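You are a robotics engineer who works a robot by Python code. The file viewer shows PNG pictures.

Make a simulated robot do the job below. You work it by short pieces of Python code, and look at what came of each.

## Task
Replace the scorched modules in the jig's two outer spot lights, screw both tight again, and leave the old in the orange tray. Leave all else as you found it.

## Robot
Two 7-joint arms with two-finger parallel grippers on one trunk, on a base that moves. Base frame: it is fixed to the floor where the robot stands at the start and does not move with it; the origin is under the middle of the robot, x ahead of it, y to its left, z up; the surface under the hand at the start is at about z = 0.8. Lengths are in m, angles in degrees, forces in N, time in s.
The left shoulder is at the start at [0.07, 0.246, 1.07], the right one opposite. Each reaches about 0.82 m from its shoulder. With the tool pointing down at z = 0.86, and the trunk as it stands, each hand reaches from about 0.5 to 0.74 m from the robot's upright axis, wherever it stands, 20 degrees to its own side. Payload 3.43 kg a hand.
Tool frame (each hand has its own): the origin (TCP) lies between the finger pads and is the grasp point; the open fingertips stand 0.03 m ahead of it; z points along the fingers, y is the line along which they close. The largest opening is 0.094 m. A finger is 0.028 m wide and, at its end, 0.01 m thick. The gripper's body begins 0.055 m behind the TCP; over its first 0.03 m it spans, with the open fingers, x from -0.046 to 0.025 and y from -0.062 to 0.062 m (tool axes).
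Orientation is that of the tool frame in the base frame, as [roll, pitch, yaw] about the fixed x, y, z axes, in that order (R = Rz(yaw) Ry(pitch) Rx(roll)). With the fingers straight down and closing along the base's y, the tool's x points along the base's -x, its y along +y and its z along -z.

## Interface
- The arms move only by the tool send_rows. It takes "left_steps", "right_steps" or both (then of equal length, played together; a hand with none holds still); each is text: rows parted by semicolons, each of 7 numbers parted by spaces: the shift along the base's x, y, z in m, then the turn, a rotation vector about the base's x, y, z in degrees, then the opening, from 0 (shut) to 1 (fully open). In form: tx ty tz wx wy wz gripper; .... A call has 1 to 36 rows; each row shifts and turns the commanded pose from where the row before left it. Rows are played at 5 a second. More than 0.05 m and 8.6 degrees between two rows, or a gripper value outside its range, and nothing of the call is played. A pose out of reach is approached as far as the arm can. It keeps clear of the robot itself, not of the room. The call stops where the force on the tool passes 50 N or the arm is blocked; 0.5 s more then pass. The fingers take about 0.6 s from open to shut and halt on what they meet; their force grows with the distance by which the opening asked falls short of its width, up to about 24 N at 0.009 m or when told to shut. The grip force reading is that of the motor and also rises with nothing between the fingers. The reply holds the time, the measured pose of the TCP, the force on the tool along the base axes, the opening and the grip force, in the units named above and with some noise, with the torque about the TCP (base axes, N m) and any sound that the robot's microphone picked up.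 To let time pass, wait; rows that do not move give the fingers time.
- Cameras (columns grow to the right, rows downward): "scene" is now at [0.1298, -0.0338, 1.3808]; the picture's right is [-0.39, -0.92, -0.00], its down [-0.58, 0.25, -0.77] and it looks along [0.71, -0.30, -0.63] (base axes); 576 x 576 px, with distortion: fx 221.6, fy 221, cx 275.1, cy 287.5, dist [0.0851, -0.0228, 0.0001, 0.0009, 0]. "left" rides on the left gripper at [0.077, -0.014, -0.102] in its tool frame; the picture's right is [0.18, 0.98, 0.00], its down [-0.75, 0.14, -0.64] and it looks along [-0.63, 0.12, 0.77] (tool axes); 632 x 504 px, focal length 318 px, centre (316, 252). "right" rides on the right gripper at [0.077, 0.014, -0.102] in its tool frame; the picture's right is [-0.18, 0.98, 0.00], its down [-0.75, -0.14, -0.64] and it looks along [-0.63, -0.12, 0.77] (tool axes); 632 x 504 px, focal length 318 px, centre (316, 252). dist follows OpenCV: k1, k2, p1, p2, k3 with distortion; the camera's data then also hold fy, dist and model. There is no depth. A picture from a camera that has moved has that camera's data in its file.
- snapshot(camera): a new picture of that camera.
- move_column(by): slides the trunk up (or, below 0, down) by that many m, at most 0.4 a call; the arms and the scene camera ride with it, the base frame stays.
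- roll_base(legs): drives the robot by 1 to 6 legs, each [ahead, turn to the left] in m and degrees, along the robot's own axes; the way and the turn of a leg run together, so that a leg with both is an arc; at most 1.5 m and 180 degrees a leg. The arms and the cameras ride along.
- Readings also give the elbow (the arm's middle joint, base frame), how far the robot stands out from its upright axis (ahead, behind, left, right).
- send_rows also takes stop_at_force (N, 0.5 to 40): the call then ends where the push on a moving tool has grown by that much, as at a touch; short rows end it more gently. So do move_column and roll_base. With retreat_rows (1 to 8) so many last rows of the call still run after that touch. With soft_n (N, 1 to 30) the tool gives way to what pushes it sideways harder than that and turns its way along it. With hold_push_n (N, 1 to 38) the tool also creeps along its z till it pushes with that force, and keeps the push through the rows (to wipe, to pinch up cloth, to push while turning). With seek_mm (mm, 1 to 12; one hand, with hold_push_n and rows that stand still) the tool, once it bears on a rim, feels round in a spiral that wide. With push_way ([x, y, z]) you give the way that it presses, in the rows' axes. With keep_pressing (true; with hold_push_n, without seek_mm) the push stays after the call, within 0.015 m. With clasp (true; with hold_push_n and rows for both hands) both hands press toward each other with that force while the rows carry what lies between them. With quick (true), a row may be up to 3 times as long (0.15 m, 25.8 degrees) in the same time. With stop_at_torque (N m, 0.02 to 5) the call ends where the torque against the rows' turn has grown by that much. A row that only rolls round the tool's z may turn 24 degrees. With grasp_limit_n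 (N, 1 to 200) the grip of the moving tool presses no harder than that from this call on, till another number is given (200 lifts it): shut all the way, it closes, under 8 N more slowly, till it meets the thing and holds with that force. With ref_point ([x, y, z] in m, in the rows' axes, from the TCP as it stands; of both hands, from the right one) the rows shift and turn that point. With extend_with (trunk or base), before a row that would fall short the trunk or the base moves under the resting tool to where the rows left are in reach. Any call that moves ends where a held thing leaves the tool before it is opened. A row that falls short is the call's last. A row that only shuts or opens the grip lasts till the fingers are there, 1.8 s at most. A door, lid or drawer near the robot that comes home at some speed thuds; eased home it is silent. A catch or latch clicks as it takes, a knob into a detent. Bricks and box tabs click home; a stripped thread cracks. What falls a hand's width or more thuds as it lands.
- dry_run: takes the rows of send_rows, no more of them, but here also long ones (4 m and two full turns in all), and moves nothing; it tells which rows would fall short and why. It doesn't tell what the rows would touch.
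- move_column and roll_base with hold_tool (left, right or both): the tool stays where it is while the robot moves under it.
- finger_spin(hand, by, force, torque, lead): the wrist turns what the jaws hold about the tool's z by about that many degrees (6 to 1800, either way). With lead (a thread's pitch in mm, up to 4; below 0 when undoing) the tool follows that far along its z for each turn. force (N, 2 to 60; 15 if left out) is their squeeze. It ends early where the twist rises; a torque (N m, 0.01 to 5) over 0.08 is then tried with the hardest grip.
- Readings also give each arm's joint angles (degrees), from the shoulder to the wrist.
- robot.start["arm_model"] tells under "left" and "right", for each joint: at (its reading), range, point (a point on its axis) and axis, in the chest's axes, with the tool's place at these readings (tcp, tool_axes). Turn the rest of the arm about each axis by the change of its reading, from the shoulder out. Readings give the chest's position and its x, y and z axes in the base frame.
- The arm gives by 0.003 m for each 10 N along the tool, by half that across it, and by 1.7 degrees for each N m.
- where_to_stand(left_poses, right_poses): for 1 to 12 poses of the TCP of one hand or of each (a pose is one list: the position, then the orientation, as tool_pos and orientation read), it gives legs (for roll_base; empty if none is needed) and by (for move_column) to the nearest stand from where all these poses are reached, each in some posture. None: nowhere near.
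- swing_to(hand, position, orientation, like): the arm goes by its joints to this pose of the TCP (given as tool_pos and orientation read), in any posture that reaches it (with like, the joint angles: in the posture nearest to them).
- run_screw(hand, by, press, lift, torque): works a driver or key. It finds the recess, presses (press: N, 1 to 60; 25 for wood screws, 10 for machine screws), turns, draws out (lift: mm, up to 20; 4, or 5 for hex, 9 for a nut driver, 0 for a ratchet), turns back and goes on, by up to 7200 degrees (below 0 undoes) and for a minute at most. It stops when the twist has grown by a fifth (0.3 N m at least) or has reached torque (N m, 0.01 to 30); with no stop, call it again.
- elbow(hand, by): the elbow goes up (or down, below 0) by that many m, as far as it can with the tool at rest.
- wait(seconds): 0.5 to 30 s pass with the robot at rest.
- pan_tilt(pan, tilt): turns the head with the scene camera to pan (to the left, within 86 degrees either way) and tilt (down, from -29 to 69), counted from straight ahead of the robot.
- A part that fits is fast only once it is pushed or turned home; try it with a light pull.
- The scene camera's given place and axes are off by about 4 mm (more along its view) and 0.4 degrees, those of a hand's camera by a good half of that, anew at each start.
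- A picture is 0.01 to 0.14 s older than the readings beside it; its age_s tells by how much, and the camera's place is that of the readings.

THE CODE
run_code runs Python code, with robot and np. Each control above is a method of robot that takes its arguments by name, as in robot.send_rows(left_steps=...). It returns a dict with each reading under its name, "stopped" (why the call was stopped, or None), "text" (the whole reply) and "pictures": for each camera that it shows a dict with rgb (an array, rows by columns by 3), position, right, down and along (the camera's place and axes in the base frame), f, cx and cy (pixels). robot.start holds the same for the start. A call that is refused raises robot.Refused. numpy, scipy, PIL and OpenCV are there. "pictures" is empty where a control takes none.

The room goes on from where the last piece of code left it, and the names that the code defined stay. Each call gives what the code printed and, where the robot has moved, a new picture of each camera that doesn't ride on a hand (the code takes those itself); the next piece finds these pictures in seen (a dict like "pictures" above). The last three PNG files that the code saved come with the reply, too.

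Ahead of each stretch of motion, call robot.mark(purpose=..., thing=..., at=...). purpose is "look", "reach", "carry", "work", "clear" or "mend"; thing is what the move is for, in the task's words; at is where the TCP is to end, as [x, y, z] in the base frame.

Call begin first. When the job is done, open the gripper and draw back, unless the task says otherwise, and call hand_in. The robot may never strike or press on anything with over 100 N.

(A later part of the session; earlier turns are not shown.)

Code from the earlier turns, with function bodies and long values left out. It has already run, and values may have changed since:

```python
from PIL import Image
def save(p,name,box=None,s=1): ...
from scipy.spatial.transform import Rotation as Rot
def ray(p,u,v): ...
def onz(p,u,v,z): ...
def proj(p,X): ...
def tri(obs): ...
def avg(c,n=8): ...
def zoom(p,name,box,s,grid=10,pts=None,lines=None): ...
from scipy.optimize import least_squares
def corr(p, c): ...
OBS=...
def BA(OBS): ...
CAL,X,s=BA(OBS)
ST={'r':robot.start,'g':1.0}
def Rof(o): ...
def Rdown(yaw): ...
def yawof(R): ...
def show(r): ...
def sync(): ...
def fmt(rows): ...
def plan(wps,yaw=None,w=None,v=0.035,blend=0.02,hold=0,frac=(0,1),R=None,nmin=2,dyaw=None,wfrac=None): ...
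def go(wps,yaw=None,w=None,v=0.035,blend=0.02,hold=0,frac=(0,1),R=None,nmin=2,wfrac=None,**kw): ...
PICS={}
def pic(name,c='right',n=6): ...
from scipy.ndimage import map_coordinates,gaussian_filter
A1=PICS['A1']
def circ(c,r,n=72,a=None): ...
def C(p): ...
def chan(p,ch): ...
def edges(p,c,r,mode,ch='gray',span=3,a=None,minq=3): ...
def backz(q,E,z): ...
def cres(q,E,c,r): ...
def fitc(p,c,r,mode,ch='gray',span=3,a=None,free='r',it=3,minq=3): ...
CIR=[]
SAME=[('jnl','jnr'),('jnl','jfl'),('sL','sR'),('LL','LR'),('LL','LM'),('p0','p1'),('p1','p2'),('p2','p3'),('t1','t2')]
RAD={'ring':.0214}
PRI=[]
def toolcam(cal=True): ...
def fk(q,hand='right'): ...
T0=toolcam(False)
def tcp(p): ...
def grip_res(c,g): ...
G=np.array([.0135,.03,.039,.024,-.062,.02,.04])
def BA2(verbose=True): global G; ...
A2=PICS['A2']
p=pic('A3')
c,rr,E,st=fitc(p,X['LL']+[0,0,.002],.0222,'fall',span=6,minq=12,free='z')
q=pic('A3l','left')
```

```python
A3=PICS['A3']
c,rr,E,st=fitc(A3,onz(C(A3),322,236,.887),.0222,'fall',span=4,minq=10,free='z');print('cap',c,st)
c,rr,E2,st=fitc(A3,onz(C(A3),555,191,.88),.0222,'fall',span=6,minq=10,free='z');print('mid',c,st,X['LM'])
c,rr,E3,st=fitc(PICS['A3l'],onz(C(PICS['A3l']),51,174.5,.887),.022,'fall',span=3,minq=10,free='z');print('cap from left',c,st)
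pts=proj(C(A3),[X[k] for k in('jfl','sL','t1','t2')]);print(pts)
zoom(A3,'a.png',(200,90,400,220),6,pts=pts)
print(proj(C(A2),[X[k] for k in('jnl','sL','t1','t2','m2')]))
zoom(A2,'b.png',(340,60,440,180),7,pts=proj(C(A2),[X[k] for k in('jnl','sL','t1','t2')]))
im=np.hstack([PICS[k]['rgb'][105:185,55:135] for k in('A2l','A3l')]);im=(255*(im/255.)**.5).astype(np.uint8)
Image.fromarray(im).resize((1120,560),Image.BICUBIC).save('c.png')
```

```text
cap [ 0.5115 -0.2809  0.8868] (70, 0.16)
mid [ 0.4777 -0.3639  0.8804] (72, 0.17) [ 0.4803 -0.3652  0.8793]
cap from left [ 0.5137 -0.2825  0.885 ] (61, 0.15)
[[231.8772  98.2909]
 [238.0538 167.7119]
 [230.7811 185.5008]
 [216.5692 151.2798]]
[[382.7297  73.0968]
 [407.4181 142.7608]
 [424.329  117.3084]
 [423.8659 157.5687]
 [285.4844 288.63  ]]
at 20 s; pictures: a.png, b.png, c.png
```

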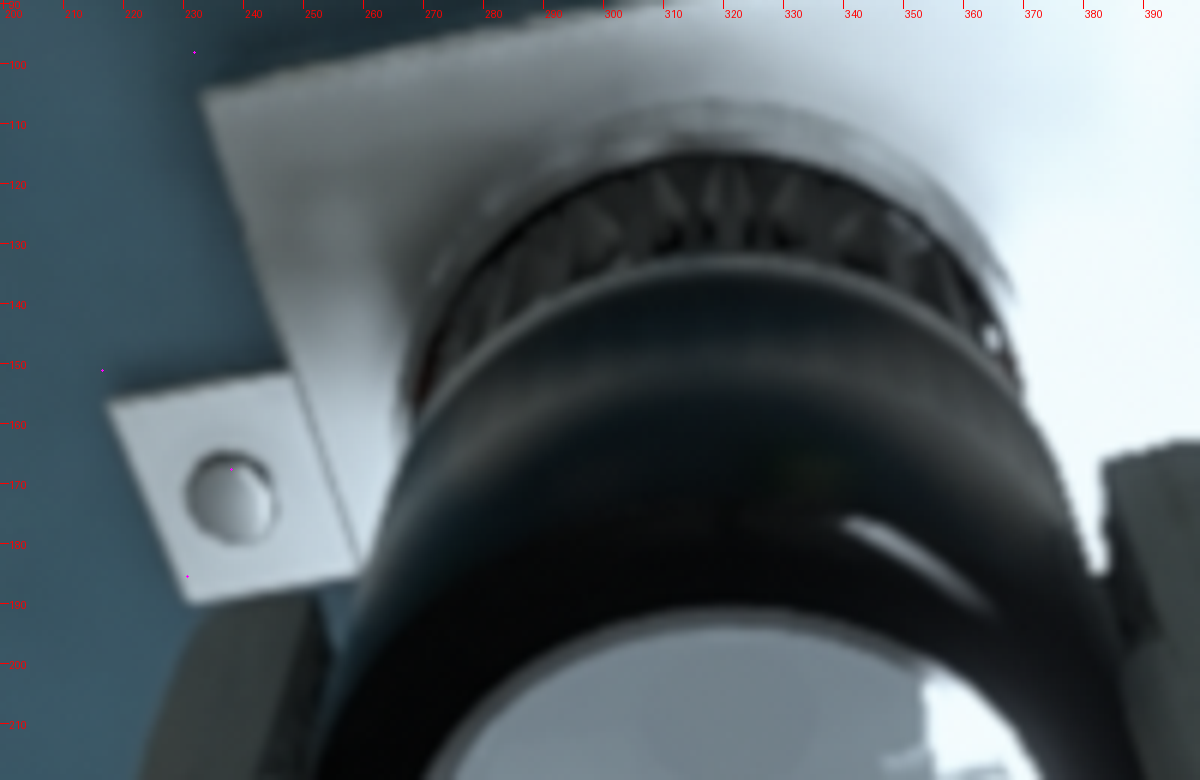

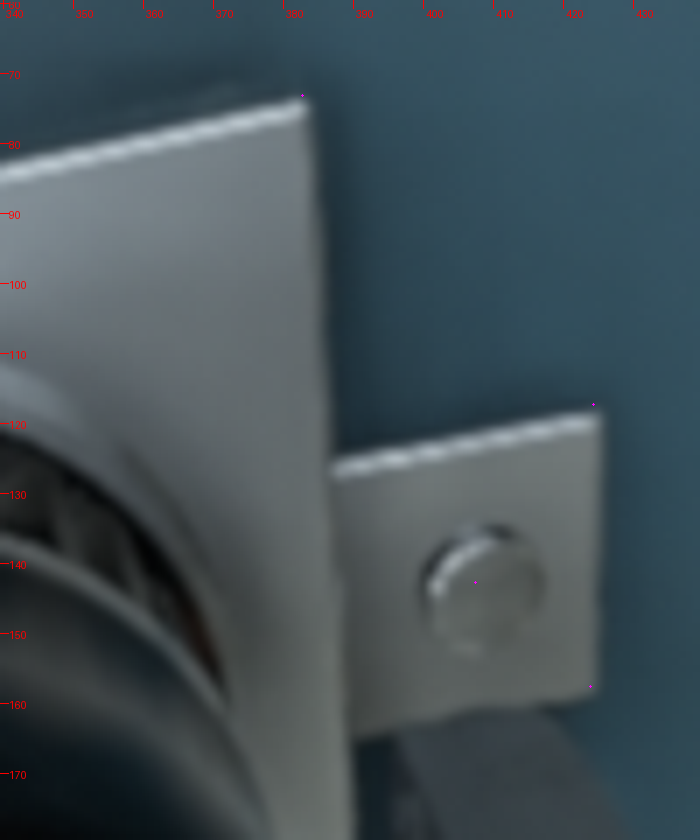

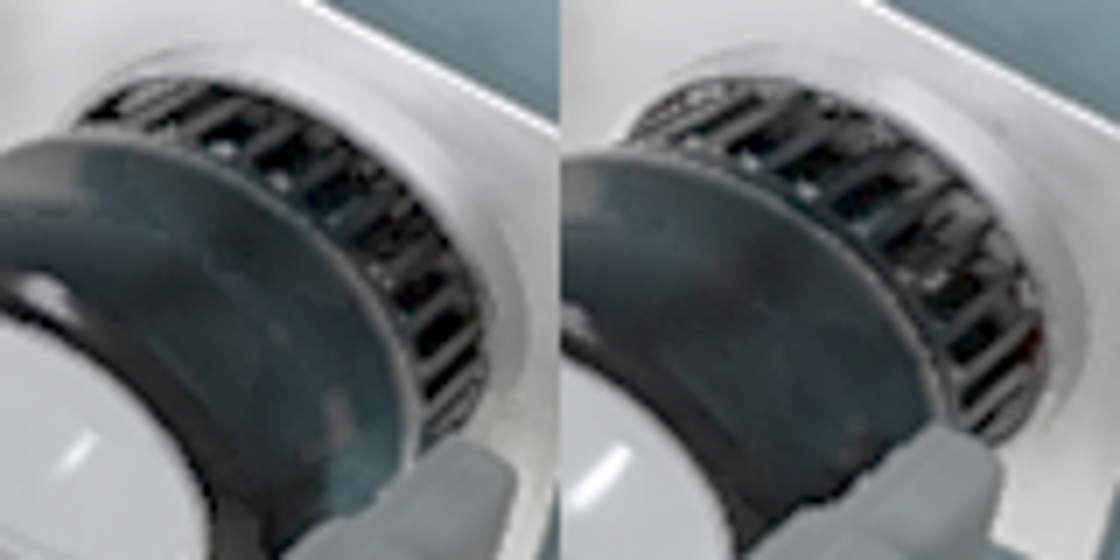

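```python
def rows(rs,**kw):
    r=robot.send_rows(right_steps=fmt(rs),**kw);show(r);ST['g']=rs[-1][6]
    if r['stopped'] or 'hold_push_n' in kw or 'soft_n' in kw:sync()
    else:
        for q in rs:ST['pos']=ST['pos']+np.array(q[:3]);ST['R']=Rot.from_rotvec(q[3:6],degrees=True)*ST['R']
    return r
sync();ST['g']=0
robot.mark(purpose='mend',thing="left spot light",at=[.512,-.2825,.882])
r=rows([[0,0,-.001,0,0,0,0]]*7+[[0]*7]*3,stop_at_force=4,grasp_limit_n=20)
p=pic('A4');print(tcp(p)[0]);q=pic('A4l','left')
for k,uv in(('A2l',(56.5,171)),('A3l',(51,174.5)),('A4l',(55,172))):
    c,rr,E3,st=fitc(PICS[k],onz(C(PICS[k]),*uv,.883),.022,'fall',span=3,minq=10,free='z');print(k,c,st,proj(C(PICS[k]),c))
im=np.hstack([PICS[k]['rgb'][105:185,55:135] for k in('A2l','A4l')]);im=(255*(im/255.)**.5).astype(np.uint8)
Image.fromarray(im).resize((1120,560),Image.BICUBIC).save('c.png');zoom(p,'a.png',(200,90,420,300),5)
```

```text
t 22.1 stopped None pos [0.5108, -0.2825, 0.8829] ori [-179.8, -0.3, -21.9] yaw 158.1 
  F [0.4, 0.3, 3.2] M [-0.01, -0.04, -0.01] open 0.0587 gf 18.0 q [142.2, 30.8, 17.1, 101.5, -27.8, -62.5, -115.5]
   ['right_mean force: [-0.45, -0.16, 2.43]', "right joints allow a turn about the tool's z of: [230.0, -80.0]"]
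[ 0.5119 -0.2814  0.882 ]
A2l [ 0.5128 -0.281   0.8796] (72, 0.14) [[ 56.5658 172.0298]]
A3l [ 0.5137 -0.2826  0.8849] (61, 0.15) [[ 51.1665 175.4408]]
A4l [ 0.5126 -0.2816  0.8812] (60, 0.14) [[ 54.683  172.8405]]
at 22 s; pictures: scene, c.png, a.png
```

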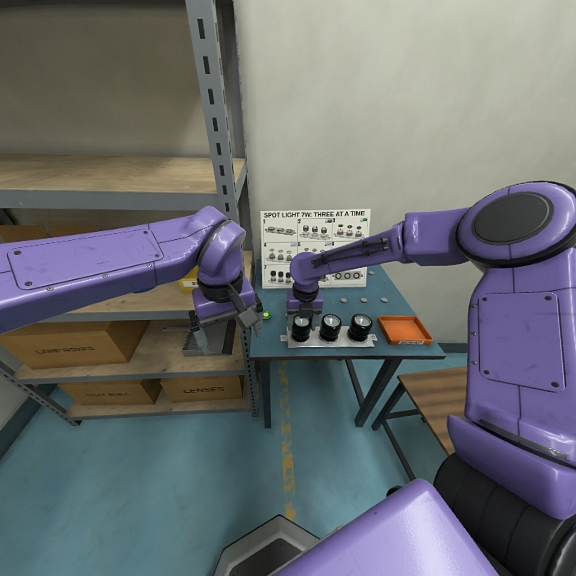

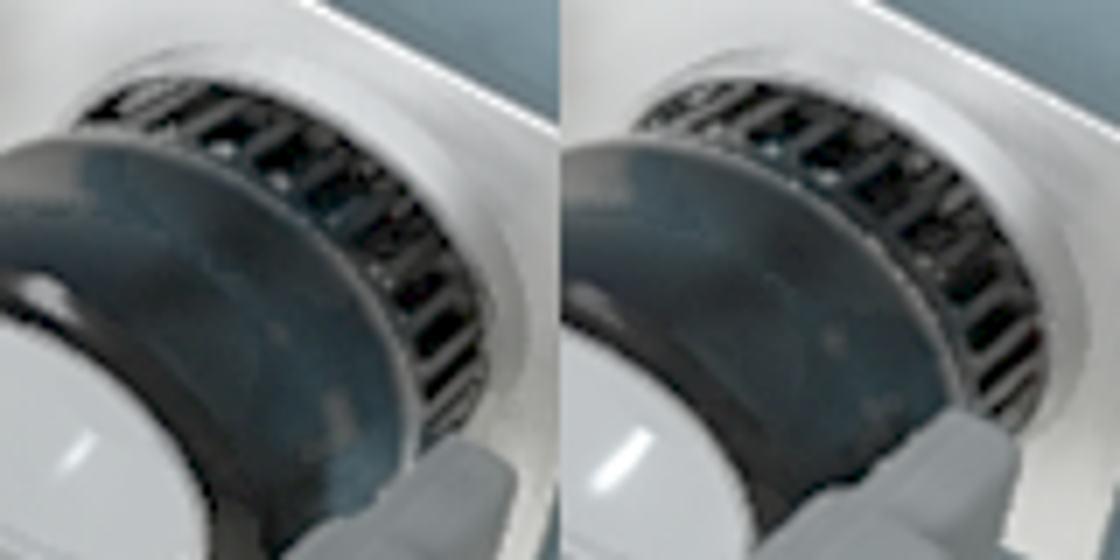

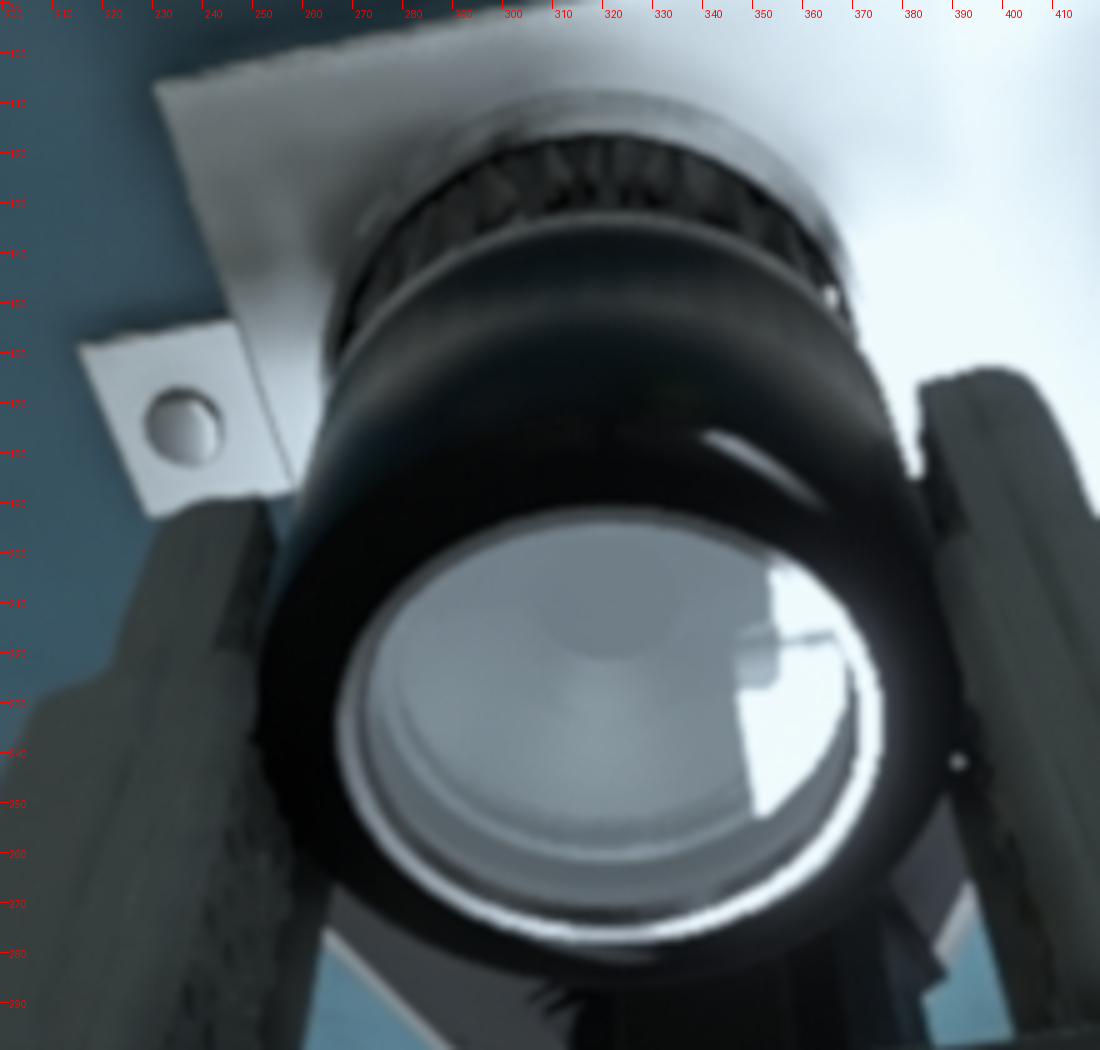

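```python
PITCH=.0015;GO=.068/.094
def turn(deg,g,dz=0,step=22):
    n=int(np.ceil(abs(deg)/step));return [[0,0,dz/n,0,0,deg/n,g]]*n
def grip(g,n=1):return [[0]*6+[g]]*n
ST['pos']=np.array([.5125,-.282,.8818]);ST['R']=Rdown(158)
robot.mark(purpose='work',thing="left spot light's cap",at=[.5125,-.282,.884])
r=rows(turn(60,0,.0007,step=20)+grip(GO)+turn(-240,GO)+grip(0)+turn(240,0,.001)+grip(0,2),grasp_limit_n=20)
p=pic('A5');q=pic('A5l','left')
def capL(k,uv=(54,173)):
    c,rr,E3,st=fitc(PICS[k],onz(C(PICS[k]),*uv,.883),.022,'fall',span=3,minq=10,free='z');print(k,c,st,proj(C(PICS[k]),c))
capL('A5l')
zoom(p,'a.png',(200,90,420,300),5);zoom(q,'b.png',(0,60,200,260),4,grid=0)
```

```text
t 29.2 stopped None pos [0.5113, -0.2831, 0.8824] ori [180.0, -0.1, 38.5] yaw -141.5 
  F [2.3, 0.0, 0.9] M [-0.04, -0.09, -0.03] open 0.059 gf 18.9 q [136.0, 42.0, 29.4, 101.4, -38.9, -73.2, -164.4]
   ['right_mean force: [2.36, 0.95, 0.6]', "right joints allow a turn about the tool's z of: [300.0, -20.0]"]
A5l [ 0.5118 -0.2816  0.8821] (27, 0.22) [[ 53.329  171.9994]]
at 29 s; pictures: scene, a.png, b.png
```

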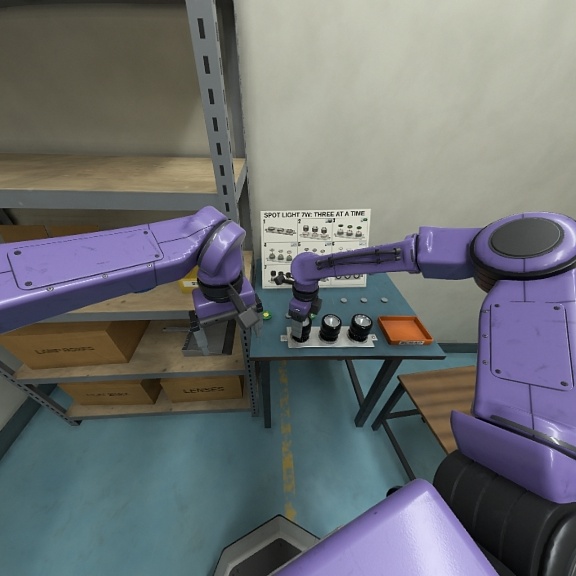

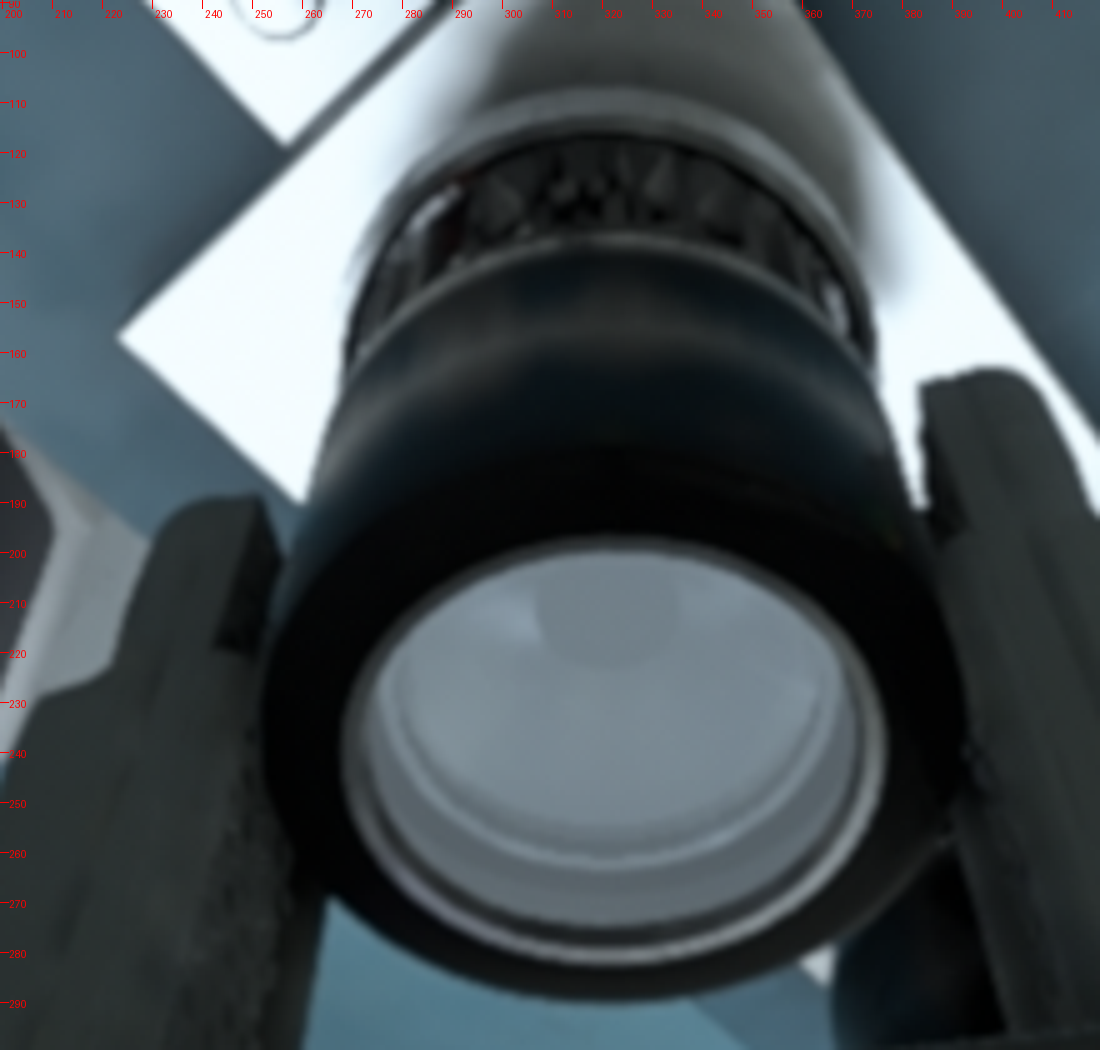

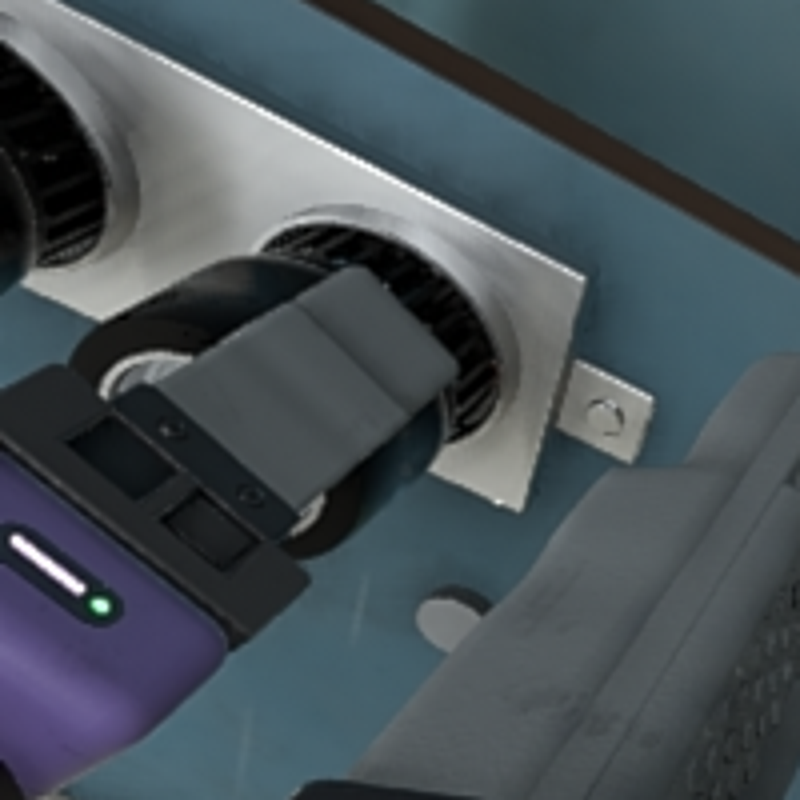

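```python
def depth(p):
    t,_=tcp(p);c,rr,E,st=fitc(p,onz(C(p),322,238,t[2]),.0222,'fall',span=6,minq=5,free='z')
    y=yawof(tcp(p)[1]);a=y+np.arange(-75,55,5)
    best=None
    im=chan(p,'gray')
    out=[]
    for dz in np.arange(.002,.02,.0001):
        U=lambda r:proj(C(p),circ(c-[0,0,dz],r,a=a))
        f=lambda r:map_coordinates(im,U(r)[:,::-1].T,order=1).mean()
        out.append((f(RI)-.5*(f(RI-.0012)+f(RI+.0012)),dz))
    return (c-t),max(out)
for RI in(.017,.0175,.018,.0185):print(RI,[depth(PICS[k])[1] for k in('A2','A3','A4','A5')])
r=rows(grip(GO)+turn(-240,GO)+grip(0)+turn(240,0,.001)+grip(0,2),grasp_limit_n=20)
p=pic('A6');q=pic('A6l','left')
r=rows([[0,0,.00125,0,0,0,0]]*2+grip(0,3),grasp_limit_n=20)
p=pic('A7');q=pic('A7l','left')
RI=.018;print([depth(PICS[k]) for k in('A6','A7')])
Image.fromarray(np.hstack([PICS[k]['rgb'][90:300,240:400] for k in('A6','A7')])).resize((1280,840),Image.BICUBIC).save('a.png')
im=np.hstack([PICS[k]['rgb'][105:185,55:135] for k in('A6l','A7l')]);im=(255*(im/255.)**.5).astype(np.uint8)
Image.fromarray(im).resize((1120,560),Image.BICUBIC).save('c.png')
```

```text
0.017 [(np.float64(14.649857059412184), np.float64(0.004499999999999995)), (np.float64(19.969068021376387), np.float64(0.0057999999999999935)), (np.float64(19.793908810557937), np.float64(0.005899999999999994)), (np.float64(15.837365639384387), np.float64(0.007499999999999991))]
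0.0175 [(np.float64(15.795682773543945), np.float64(0.0051999999999999946)), (np.float64(21.169329590543157), np.float64(0.0063999999999999925)), (np.float64(21.236471666347), np.float64(0.006499999999999992)), (np.float64(17.095746981594715), np.float64(0.008199999999999989))]
0.018 [(np.float64(16.671981246117014), np.float64(0.0057999999999999935)), (np.float64(22.286770518621196), np.float64(0.0069999999999999915)), (np.float64(22.417816953820576), np.float64(0.0069999999999999915)), (np.float64(18.175840311544988), np.float64(0.008799999999999988))]
0.0185 [(np.float64(17.214683668817884), np.float64(0.006499999999999992)), (np.float64(23.292872679777986), np.float64(0.0075999999999999904)), (np.float64(23.0974383885725), np.float64(0.00769999999999999)), (np.float64(19.007613175236173), np.float64(0.009399999999999988))]
t 35.7 stopped None pos [0.5117, -0.2833, 0.883] ori [-179.9, -0.2, 38.0] yaw -142.0 
  F [1.9, -1.1, -1.2] M [-0.06, -0.13, -0.05] open 0.0583 gf 19.2 q [136.3, 42.3, 29.5, 101.4, -38.8, -73.3, -164.1]
   ['right_mean force: [1.53, 0.05, -0.83]', "right joints allow a turn about the tool's z of: [300.0, -20.0]"]
t 36.7 stopped None pos [0.5105, -0.2824, 0.8859] ori [-179.7, -0.2, 38.0] yaw -142.0 
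  F [0.4, 0.1, -1.4] M [0.05, -0.01, 0.0] open 0.0583 gf 19.1 q [136.6, 42.4, 29.5, 101.5, -38.4, -73.7, -164.1]
   ['right_mean force: [0.82, 0.06, -1.64]', "right joints allow a turn about the tool's z of: [300.0, -20.0]"]
[(array([-0.0005, -0.0008,  0.0001]), (np.float64(17.114466597253752), np.float64(0.009599999999999987))), (array([-0.0005, -0.0009,  0.    ]), (np.float64(16.743473776163853), np.float64(0.009599999999999987)))]
at 37 s; pictures: scene, a.png, c.png
```

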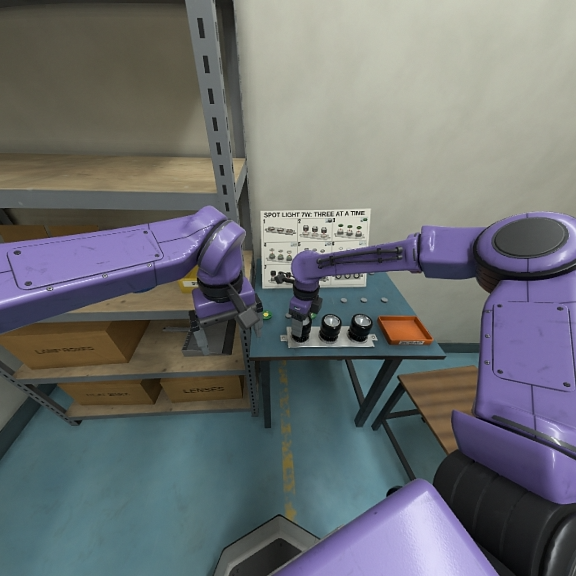

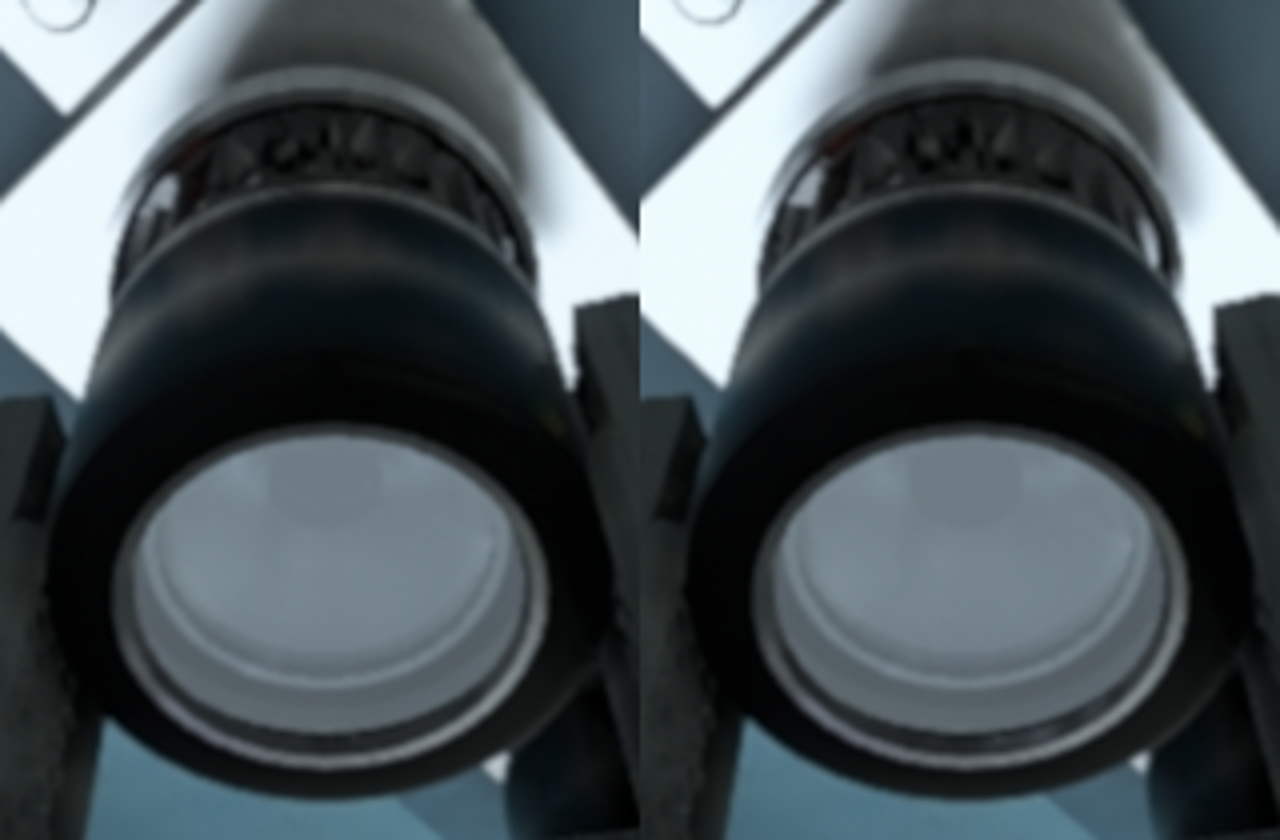

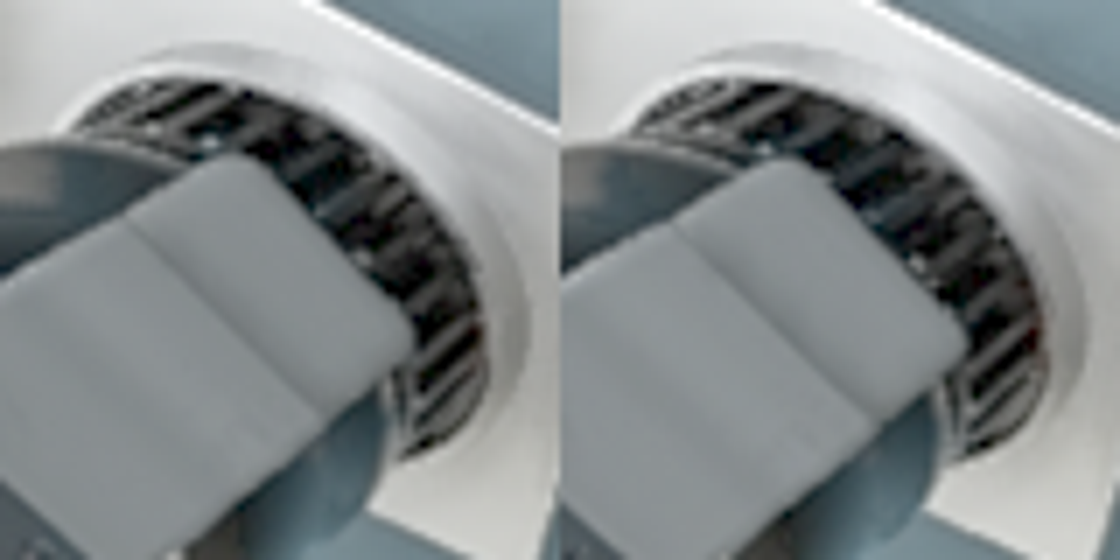

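```python
def undo_stroke(down,name):
    r=rows([[0,0,-down/2,0,0,0,0]]*2+grip(GO)+turn(-240,GO)+grip(0)+turn(200,0,.00083,step=23)+turn(40,0,.00167,step=20)+grip(0,3),grasp_limit_n=20)
    p=pic(name);print(depth(p));zoom(p,'a.png',(220,90,420,300),4)
undo_stroke(.0025,'A8')
```

```text
t 43.6 stopped None pos [0.5107, -0.2824, 0.8861] ori [180.0, 0.1, 38.0] yaw -142.0 
  F [0.0, 0.2, -0.4] M [-0.02, -0.02, 0.04] open 0.0582 gf 18.6 q [136.4, 41.9, 29.5, 101.2, -38.3, -73.9, -163.9]
   ['right_mean force: [-0.2, 0.38, -0.02]', "right joints allow a turn about the tool's z of: [300.0, -20.0]"]
(array([-0.0001, -0.0005,  0.0003]), (np.float64(19.911409478585597), np.float64(0.004499999999999995)))
at 44 s; pictures: scene, a.png
```

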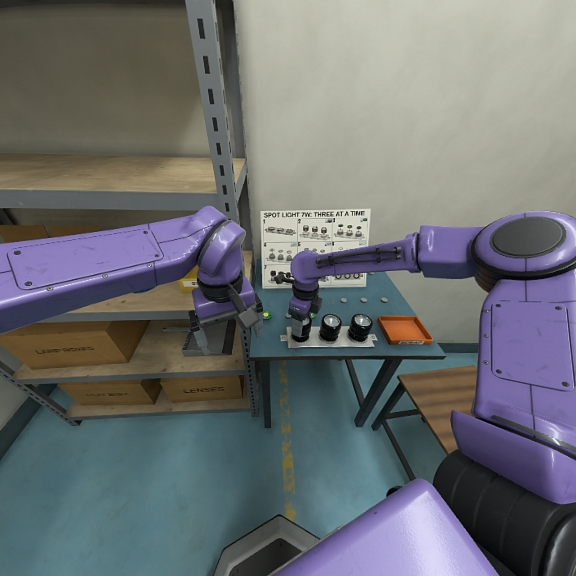

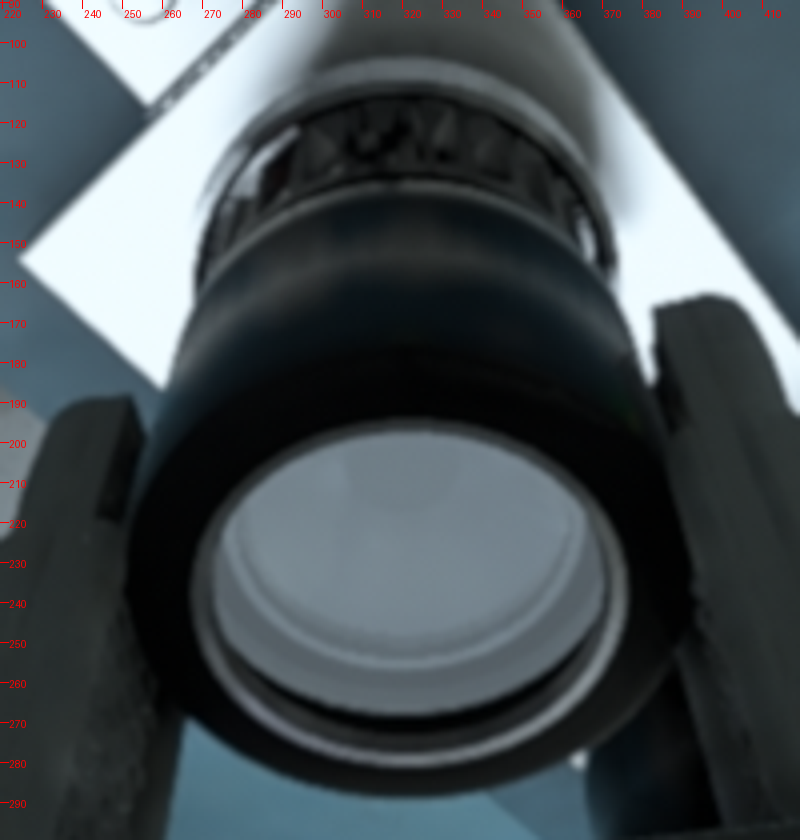

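```python
U_=np.array([np.cos(np.radians(-21.4)),np.sin(np.radians(-21.4)),0]);V_=np.array([-U_[1],U_[0],0]);Z_=np.array([0,0,1.])
def uv(u,v,z):return u*U_+v*V_+z*Z_
def at(p,z):return np.array([p[0],p[1],z])
ST['yaw']=218.
def plan(wps,yaw=None,w=None,v=0.035,blend=0.02,hold=0,ys=None,ws=None,slow=(0,0),vs=.008,ystep=20):
    # ys, ws: (free length at start, at end) in m in which yaw / opening do not change; slow: lengths at both ends run at vs
    pts=[ST['pos']]+[np.array(q,float) for q in wps];path=[pts[0]]
    for i in range(1,len(pts)-1):
        a,b,c=pts[i-1],pts[i],pts[i+1];la,lc=np.linalg.norm(a-b),np.linalg.norm(c-b)
        A=b+(a-b)/la*min(blend,la/2);Cc=b+(c-b)/lc*min(blend,lc/2)
        for t in np.linspace(0,1,12):path.append((1-t)**2*A+2*t*(1-t)*b+t*t*Cc)
    path.append(pts[-1]);path=np.array(path)
    s=np.r_[0,np.cumsum(np.linalg.norm(np.diff(path,axis=0),axis=1))];Ln=s[-1]
    y0=ST['yaw'];y1=y0 if yaw is None else yaw;g0=ST['g'];g1=g0 if w is None else min(1,w/.094)
    ys=ys or(0,0);ws=ws or ys
    ss=np.linspace(0,Ln,2001);acc=v*.4
    vv=np.minimum.reduce([np.full_like(ss,v),np.sqrt((vs*.4)**2+2*acc*ss),np.sqrt((vs*.4)**2+2*acc*(Ln-ss)),np.sqrt(vs**2+2*acc*np.maximum(ss-slow[0],0)),np.sqrt(vs**2+2*acc*np.maximum(Ln-slow[1]-ss,0))])
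    if y1!=y0:
        m=(ss>=ys[0])&(ss<=Ln-ys[1]);vv[m]=np.minimum(vv[m],(Ln-sum(ys))*ystep/abs(y1-y0))
    tt=np.r_[0,np.cumsum(np.diff(ss)/vv[1:])];n=max(1,int(np.ceil(tt[-1])));sk=np.interp(np.linspace(0,tt[-1],n+1),tt,ss)
    Pp=np.stack([np.interp(sk,s,path[:,k]) for k in range(3)],1)
    Y=y0+(y1-y0)*np.clip((sk-ys[0])/(Ln-sum(ys)),0,1);Gg=g0+(g1-g0)*np.clip((sk-ws[0])/(Ln-sum(ws)),0,1)
    rs=[list(Pp[i+1]-Pp[i])+[0,0,Y[i+1]-Y[i],Gg[i+1]] for i in range(n)]+[[0]*6+[g1]]*hold
    return rs
def sync():
    ST['pos']=np.array(ST['r']['right_tool_pos']);y=yawof(Rof(ST['r']['right_orientation']));ST['yaw']=y+360*(y<-100)
def rows(rs,**kw):
    r=robot.send_rows(right_steps=fmt(rs),**kw);show(r);ST['g']=rs[-1][6]
    if r['stopped'] or 'hold_push_n' in kw or 'soft_n' in kw:sync()
    else:
        a=np.sum(rs,0);ST['pos']=ST['pos']+a[:3];ST['yaw']+=a[5]
    return r
def go(wps,pre=[],post=[],**kw):
    pk={k:kw.pop(k) for k in list(kw) if k in('yaw','w','v','blend','hold','ys','ws','slow','vs','ystep')}
    if pre:ST['g']=pre[-1][6]
    return rows(pre+plan(wps,**pk)+post,**kw)
print(ST['pos'])
CAPP=uv(.68,-.215,.845)
robot.mark(purpose='carry',thing="left spot light's cap",at=list(at(CAPP,.836)))
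wp=[at(ST['pos'],.955),at(CAPP,.955),CAPP]
print(len(plan(wp,yaw=-21.4,ys=(.05,.03),slow=(.04,0))))
r=go(wp,yaw=-21.4,ys=(.05,.03),slow=(.04,0),hold=1,grasp_limit_n=20)
p=pic('B1');q=pic('B1l','left');save(p,'a.png',s=2);zoom(q,'b.png',(10,90,150,220),8);s_=pic('B1s','scene');zoom(s_,'c.png',(270,295,350,355),12)
```

```text
[ 0.5125 -0.282   0.887 ]
20
Traceback (most recent call last):
  File "code19", line 43, in <module>
    r=go(wp,yaw=-21.4,ys=(.05,.03),slow=(.04,0),hold=1,grasp_limit_n=20)
  File "code19", line 37, in go
    return rows(pre+plan(wps,**pk)+post,**kw)
  File "code19", line 29, in rows
    r=robot.send_rows(right_steps=fmt(rs),**kw);show(r);ST['g']=rs[-1][6]
Refused: row 7 steps farther than a row can; nothing moved
at 44 s; pictures: scene
```

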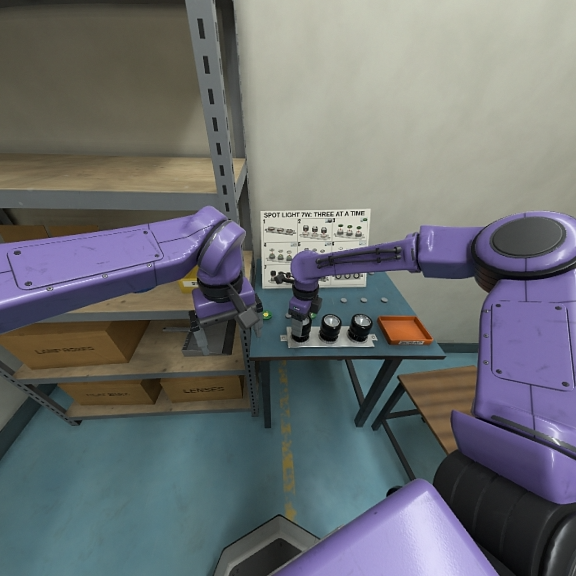

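```python
plan.__defaults__=(None,None,0.04,0.03,0,None,None,(0,0),.008,8.4)
CAPP=uv(.69,-.215,.845)
robot.mark(purpose='carry',thing="left spot light's cap",at=list(at(CAPP,.836)))
wp=[at(ST['pos'],.96),at(CAPP,.95),CAPP]
r=go(wp,yaw=98,ys=(.05,.03),slow=(.04,0),hold=1,grasp_limit_n=20)
r=rows([[0,0,-.002,0,0,0,0]]*8,stop_at_force=2.5,grasp_limit_n=20)
p=pic('B1');q=pic('B1l','left');save(p,'a.png',s=2);zoom(q,'b.png',(10,90,150,220),8);s_=pic('B1s','scene');zoom(s_,'c.png',(270,295,350,355),12)
```

```text
t 48.5 stopped None pos [0.5628, -0.4524, 0.844] ori [-179.9, 0.2, -81.7] yaw 98.3 
  F [0.1, 0.7, 0.0] M [0.0, 0.01, 0.0] open 0.0582 gf 18.9 q [129.8, 32.9, 3.2, 74.0, -10.7, -64.4, -88.2]
   ["right joints allow a turn about the tool's z of: [300.0, -100.0]"]
t 50.0 stopped stopped in row 5 (right hand): the force on the tool changed by as much as was asked; the commanded pose now lies on the row's line, as far along as the tool got pos [0.563, -0.4518, 0.839] ori [-179.9, 0.2, -81.7] yaw 98.3 
  F [0.6, 0.3, -0.4] M [-0.08, -0.02, 0.0] open 0.0582 gf 18.7 q [129.1, 32.9, 3.3, 73.9, -10.8, -63.9, -88.4]
   ["right joints allow a turn about the tool's z of: [300.0, -100.0]", "stopped in row 5 (right hand): the force on the tool changed by as much as was asked; the commanded pose now lies on the row's line, as far along as the tool got"]
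at 50 s; pictures: scene, a.png, b.png, c.png
```

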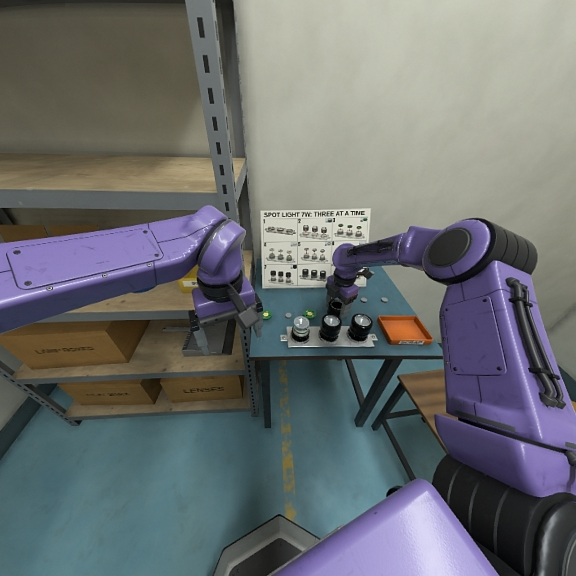

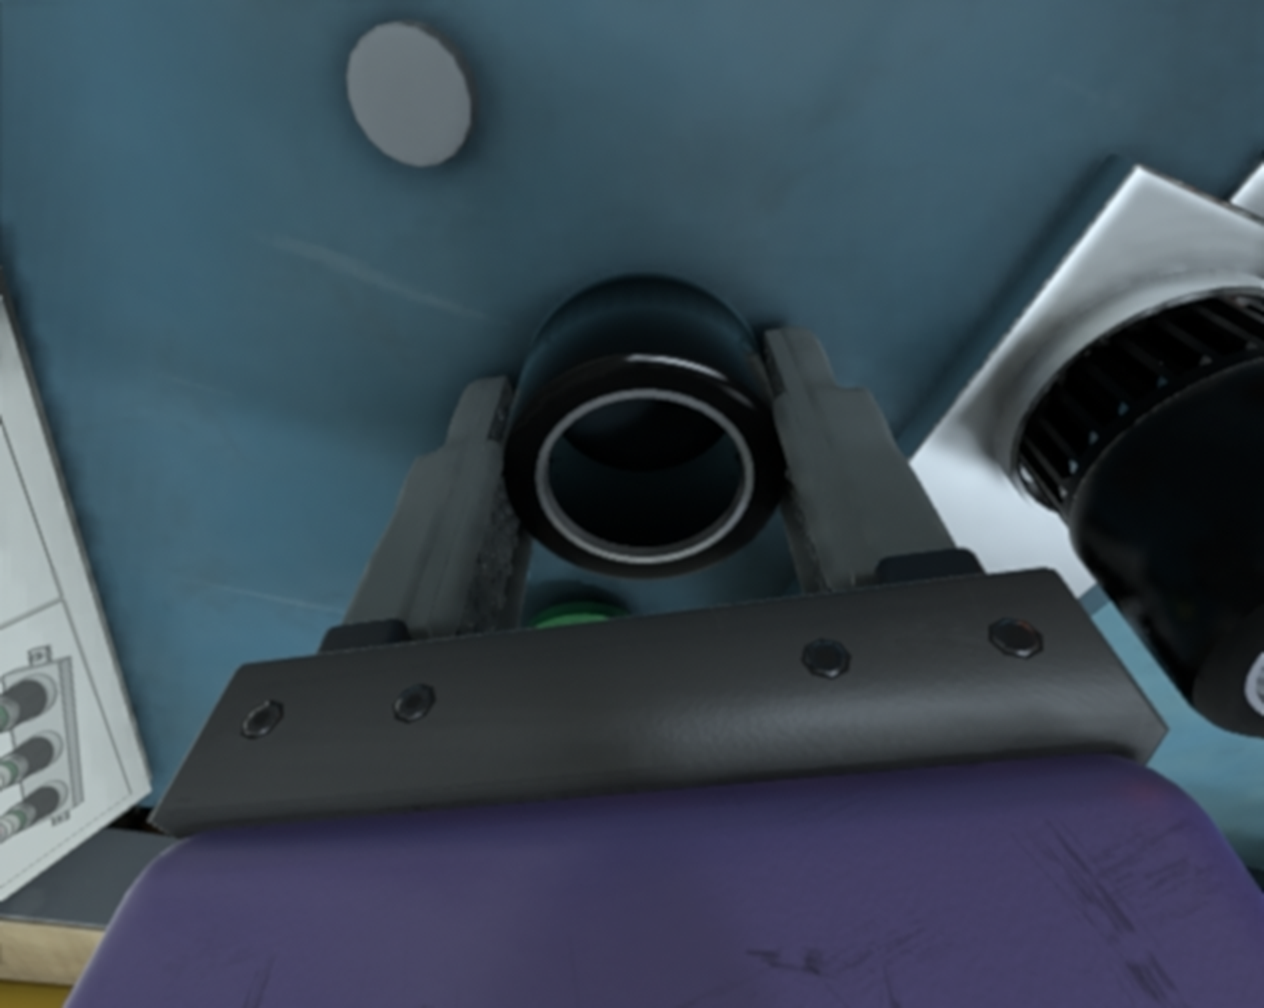

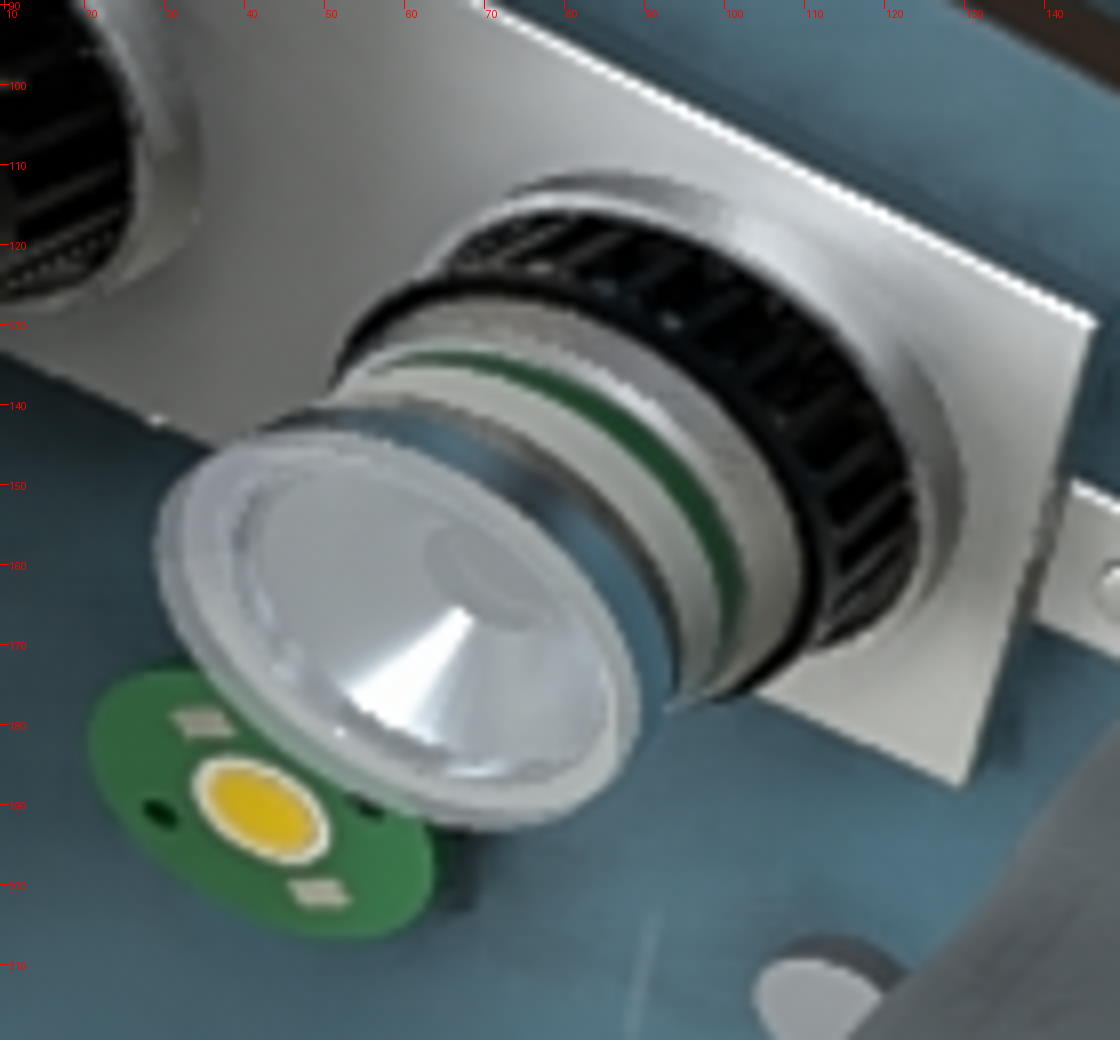

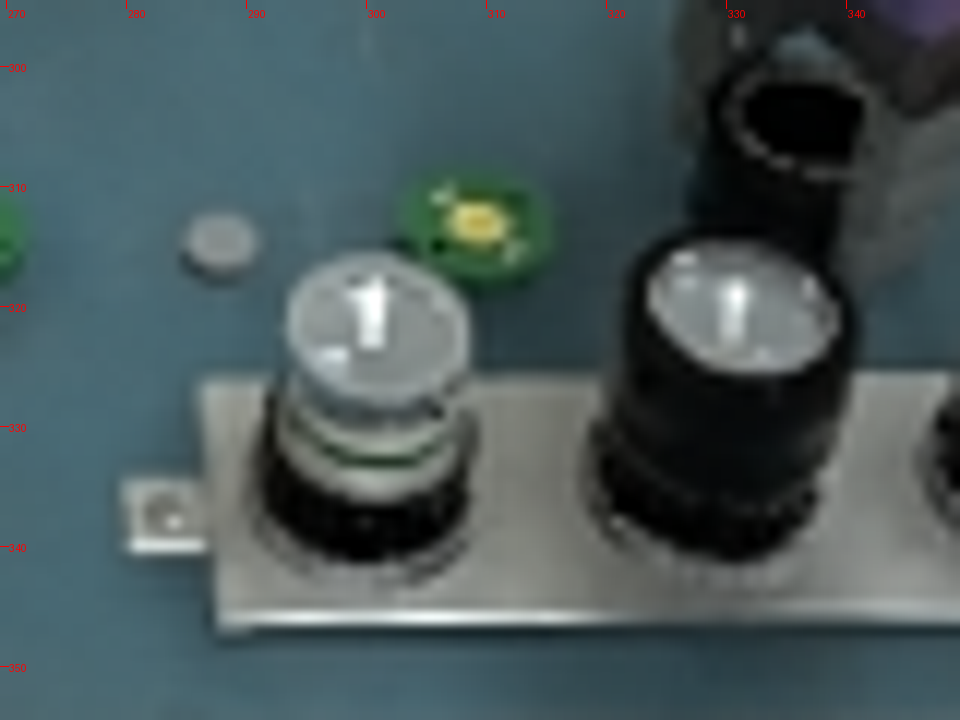

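```python
OBS['jnl'].append((A2,383.6,73.4));OBS['sL'].append((A2,408.5,143.8));OBS['t1'].append((A2,425.6,118));OBS['t2'].append((A2,425,158.7));OBS['m2'].append((A2,285.3,289.6))
OBS['jfl'].append((A3,232.8,104.3));OBS['t2'].append((A3,217,156.3));OBS['t1'].append((A3,230.8,190.3));OBS['sL'].append((A3,238,172))
c,rr,E2,st=fitc(A3,onz(C(A3),555,191,.88),.0222,'fall',span=6,minq=10,free='z');CIR.append(('LM','ring',A3,E2))
B1=PICS['B1'];c,rr,E,st=fitc(B1,onz(C(B1),205,47,.805),.011,'fall',span=6,minq=3);print(c,rr,st)
RAD['post']=.011;CIR.append(('p1','post',B1,E))
c,rr,E,st=fitc(A1,X['p0'],.011,'fall',span=3,minq=3);print(c,rr,st);CIR.append(('p0','post',A1,E))
BA2()
Bl=PICS['B1l'];capL('A2l',(56.5,171))
```

```text
[ 0.6031 -0.5146  0.805 ] 0.010963030539619483 (70, 0.18)
[ 0.6127 -0.2875  0.8062] 0.010959741382447213 (72, 0.11)
scene [ 0.0007  0.0017 -0.0009 -0.0039  0.0008 -0.0014] [0.0021 0.0022 0.0028 0.0031 0.0029 0.0031]
left [ 0.001   0.0019  0.0006 -0.0036  0.0034  0.0002] [0.0011 0.001  0.0014 0.0021 0.0022 0.0023]
right [-0.0018 -0.0009 -0.0024  0.0007 -0.0006 -0.0019] [0.0003 0.0004 0.0007 0.0015 0.0013 0.0013]
jnl [ 0.4894 -0.2291  0.8092] [0.0004 0.0004 0.0009]
jnr [ 0.3948 -0.4712  0.8092] [0.0005 0.0006 0.0009]
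jfl [ 0.564  -0.2582  0.8092] [0.0004 0.0004 0.0009]
sL [ 0.5313 -0.232   0.804 ] [0.0004 0.0004 0.001 ]
sR [ 0.4268 -0.4971  0.804 ] [0.0008 0.0008 0.001 ]
LL [ 0.5122 -0.2805  0.8813] [0.0003 0.0003 0.0007]
LR [ 0.4465 -0.4483  0.8814] [0.0004 0.0004 0.0008]
m2 [ 0.5846 -0.3575  0.8128] [0.0007 0.0006 0.0012]
p0 [ 0.6115 -0.2873  0.8079] [0.0007 0.0004 0.0011]
p1 [ 0.6026 -0.5154  0.8078] [0.0006 0.0005 0.0011]
p2 [ 0.5747 -0.5847  0.8078] [0.0008 0.001  0.0011]
LM [ 0.4793 -0.3645  0.8814] [0.0003 0.0003 0.0007]
p3 [ 0.5479 -0.655   0.8078] [0.001  0.0017 0.0011]
t1 [ 0.5235 -0.2185  0.8024] [0.0004 0.0004 0.0009]
t2 [ 0.5458 -0.2271  0.8024] [0.0004 0.0004 0.0009]
{'ring': np.float64(0.021899837498174753), 'post': np.float64(0.01086305733972067)} [ 0.0139  0.0301  0.0393  0.0223 -0.0628  0.0227  0.0414] 0.6383753977138262 32.68182109711947
A2l [ 0.5122 -0.2811  0.8809] (72, 0.15) [[ 56.5658 172.0302]]
at 50 s; pictures: none, as the robot has not moved
```

```python
CAP1=ST['pos'].copy();print(CAP1)
robot.mark(purpose='clear',thing="left spot light's cap",at=list(at(CAP1,.93)))
rows(grip(.072/.094))
robot.mark(purpose='reach',thing="left spot light's holder, reflector and lens",at=[.512,-.2815,.925])
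r=go([at(CAP1,.955),[.512,-.2815,.955],[.512,-.2815,.925]],yaw=-21.4,ys=(.07,.0),w=.066,hold=2)
p=pic('C1');print(tcp(p)[0]);zoom(p,'a.png',(230,80,410,280),5)
ax=np.array([.5122,-.2811,0]);pts=[]
for z,rr in((.841,.026),(.848,.026),(.851,.022),(.858,.022),(.876,.022),(.878,.025)):pts+=list(proj(C(Bl),circ(at(ax,z),rr)))
zoom(Bl,'b.png',(20,110,130,205),10,pts=pts)
```

```text
[ 0.563  -0.4518  0.839 ]
t 50.6 stopped None pos [0.5631, -0.452, 0.8387] ori [-179.8, 0.1, -81.6] yaw 98.4 
  F [0.1, 0.1, 0.0] M [-0.01, 0.02, -0.01] open 0.0723 gf 0.0 q [129.1, 32.9, 3.3, 73.8, -10.8, -63.9, -88.4]
   ['right_mean force: [0.18, 0.02, 0.15]', "right joints allow a turn about the tool's z of: [300.0, -100.0]"]
t 54.8 stopped None pos [0.5114, -0.2827, 0.9242] ori [-179.6, -0.2, 158.4] yaw -21.6 
  F [0.2, 0.5, 0.1] M [0.04, 0.05, 0.03] open 0.066 gf 0.0 q [149.3, -7.2, -10.8, 100.5, 30.7, -60.1, 22.5]
   ['right_mean force: [0.32, 0.1, -0.56]', "right joints allow a turn about the tool's z of: [50.0, -260.0]"]
[ 0.5119 -0.281   0.9254]
at 55 s; pictures: scene, a.png, b.png
```

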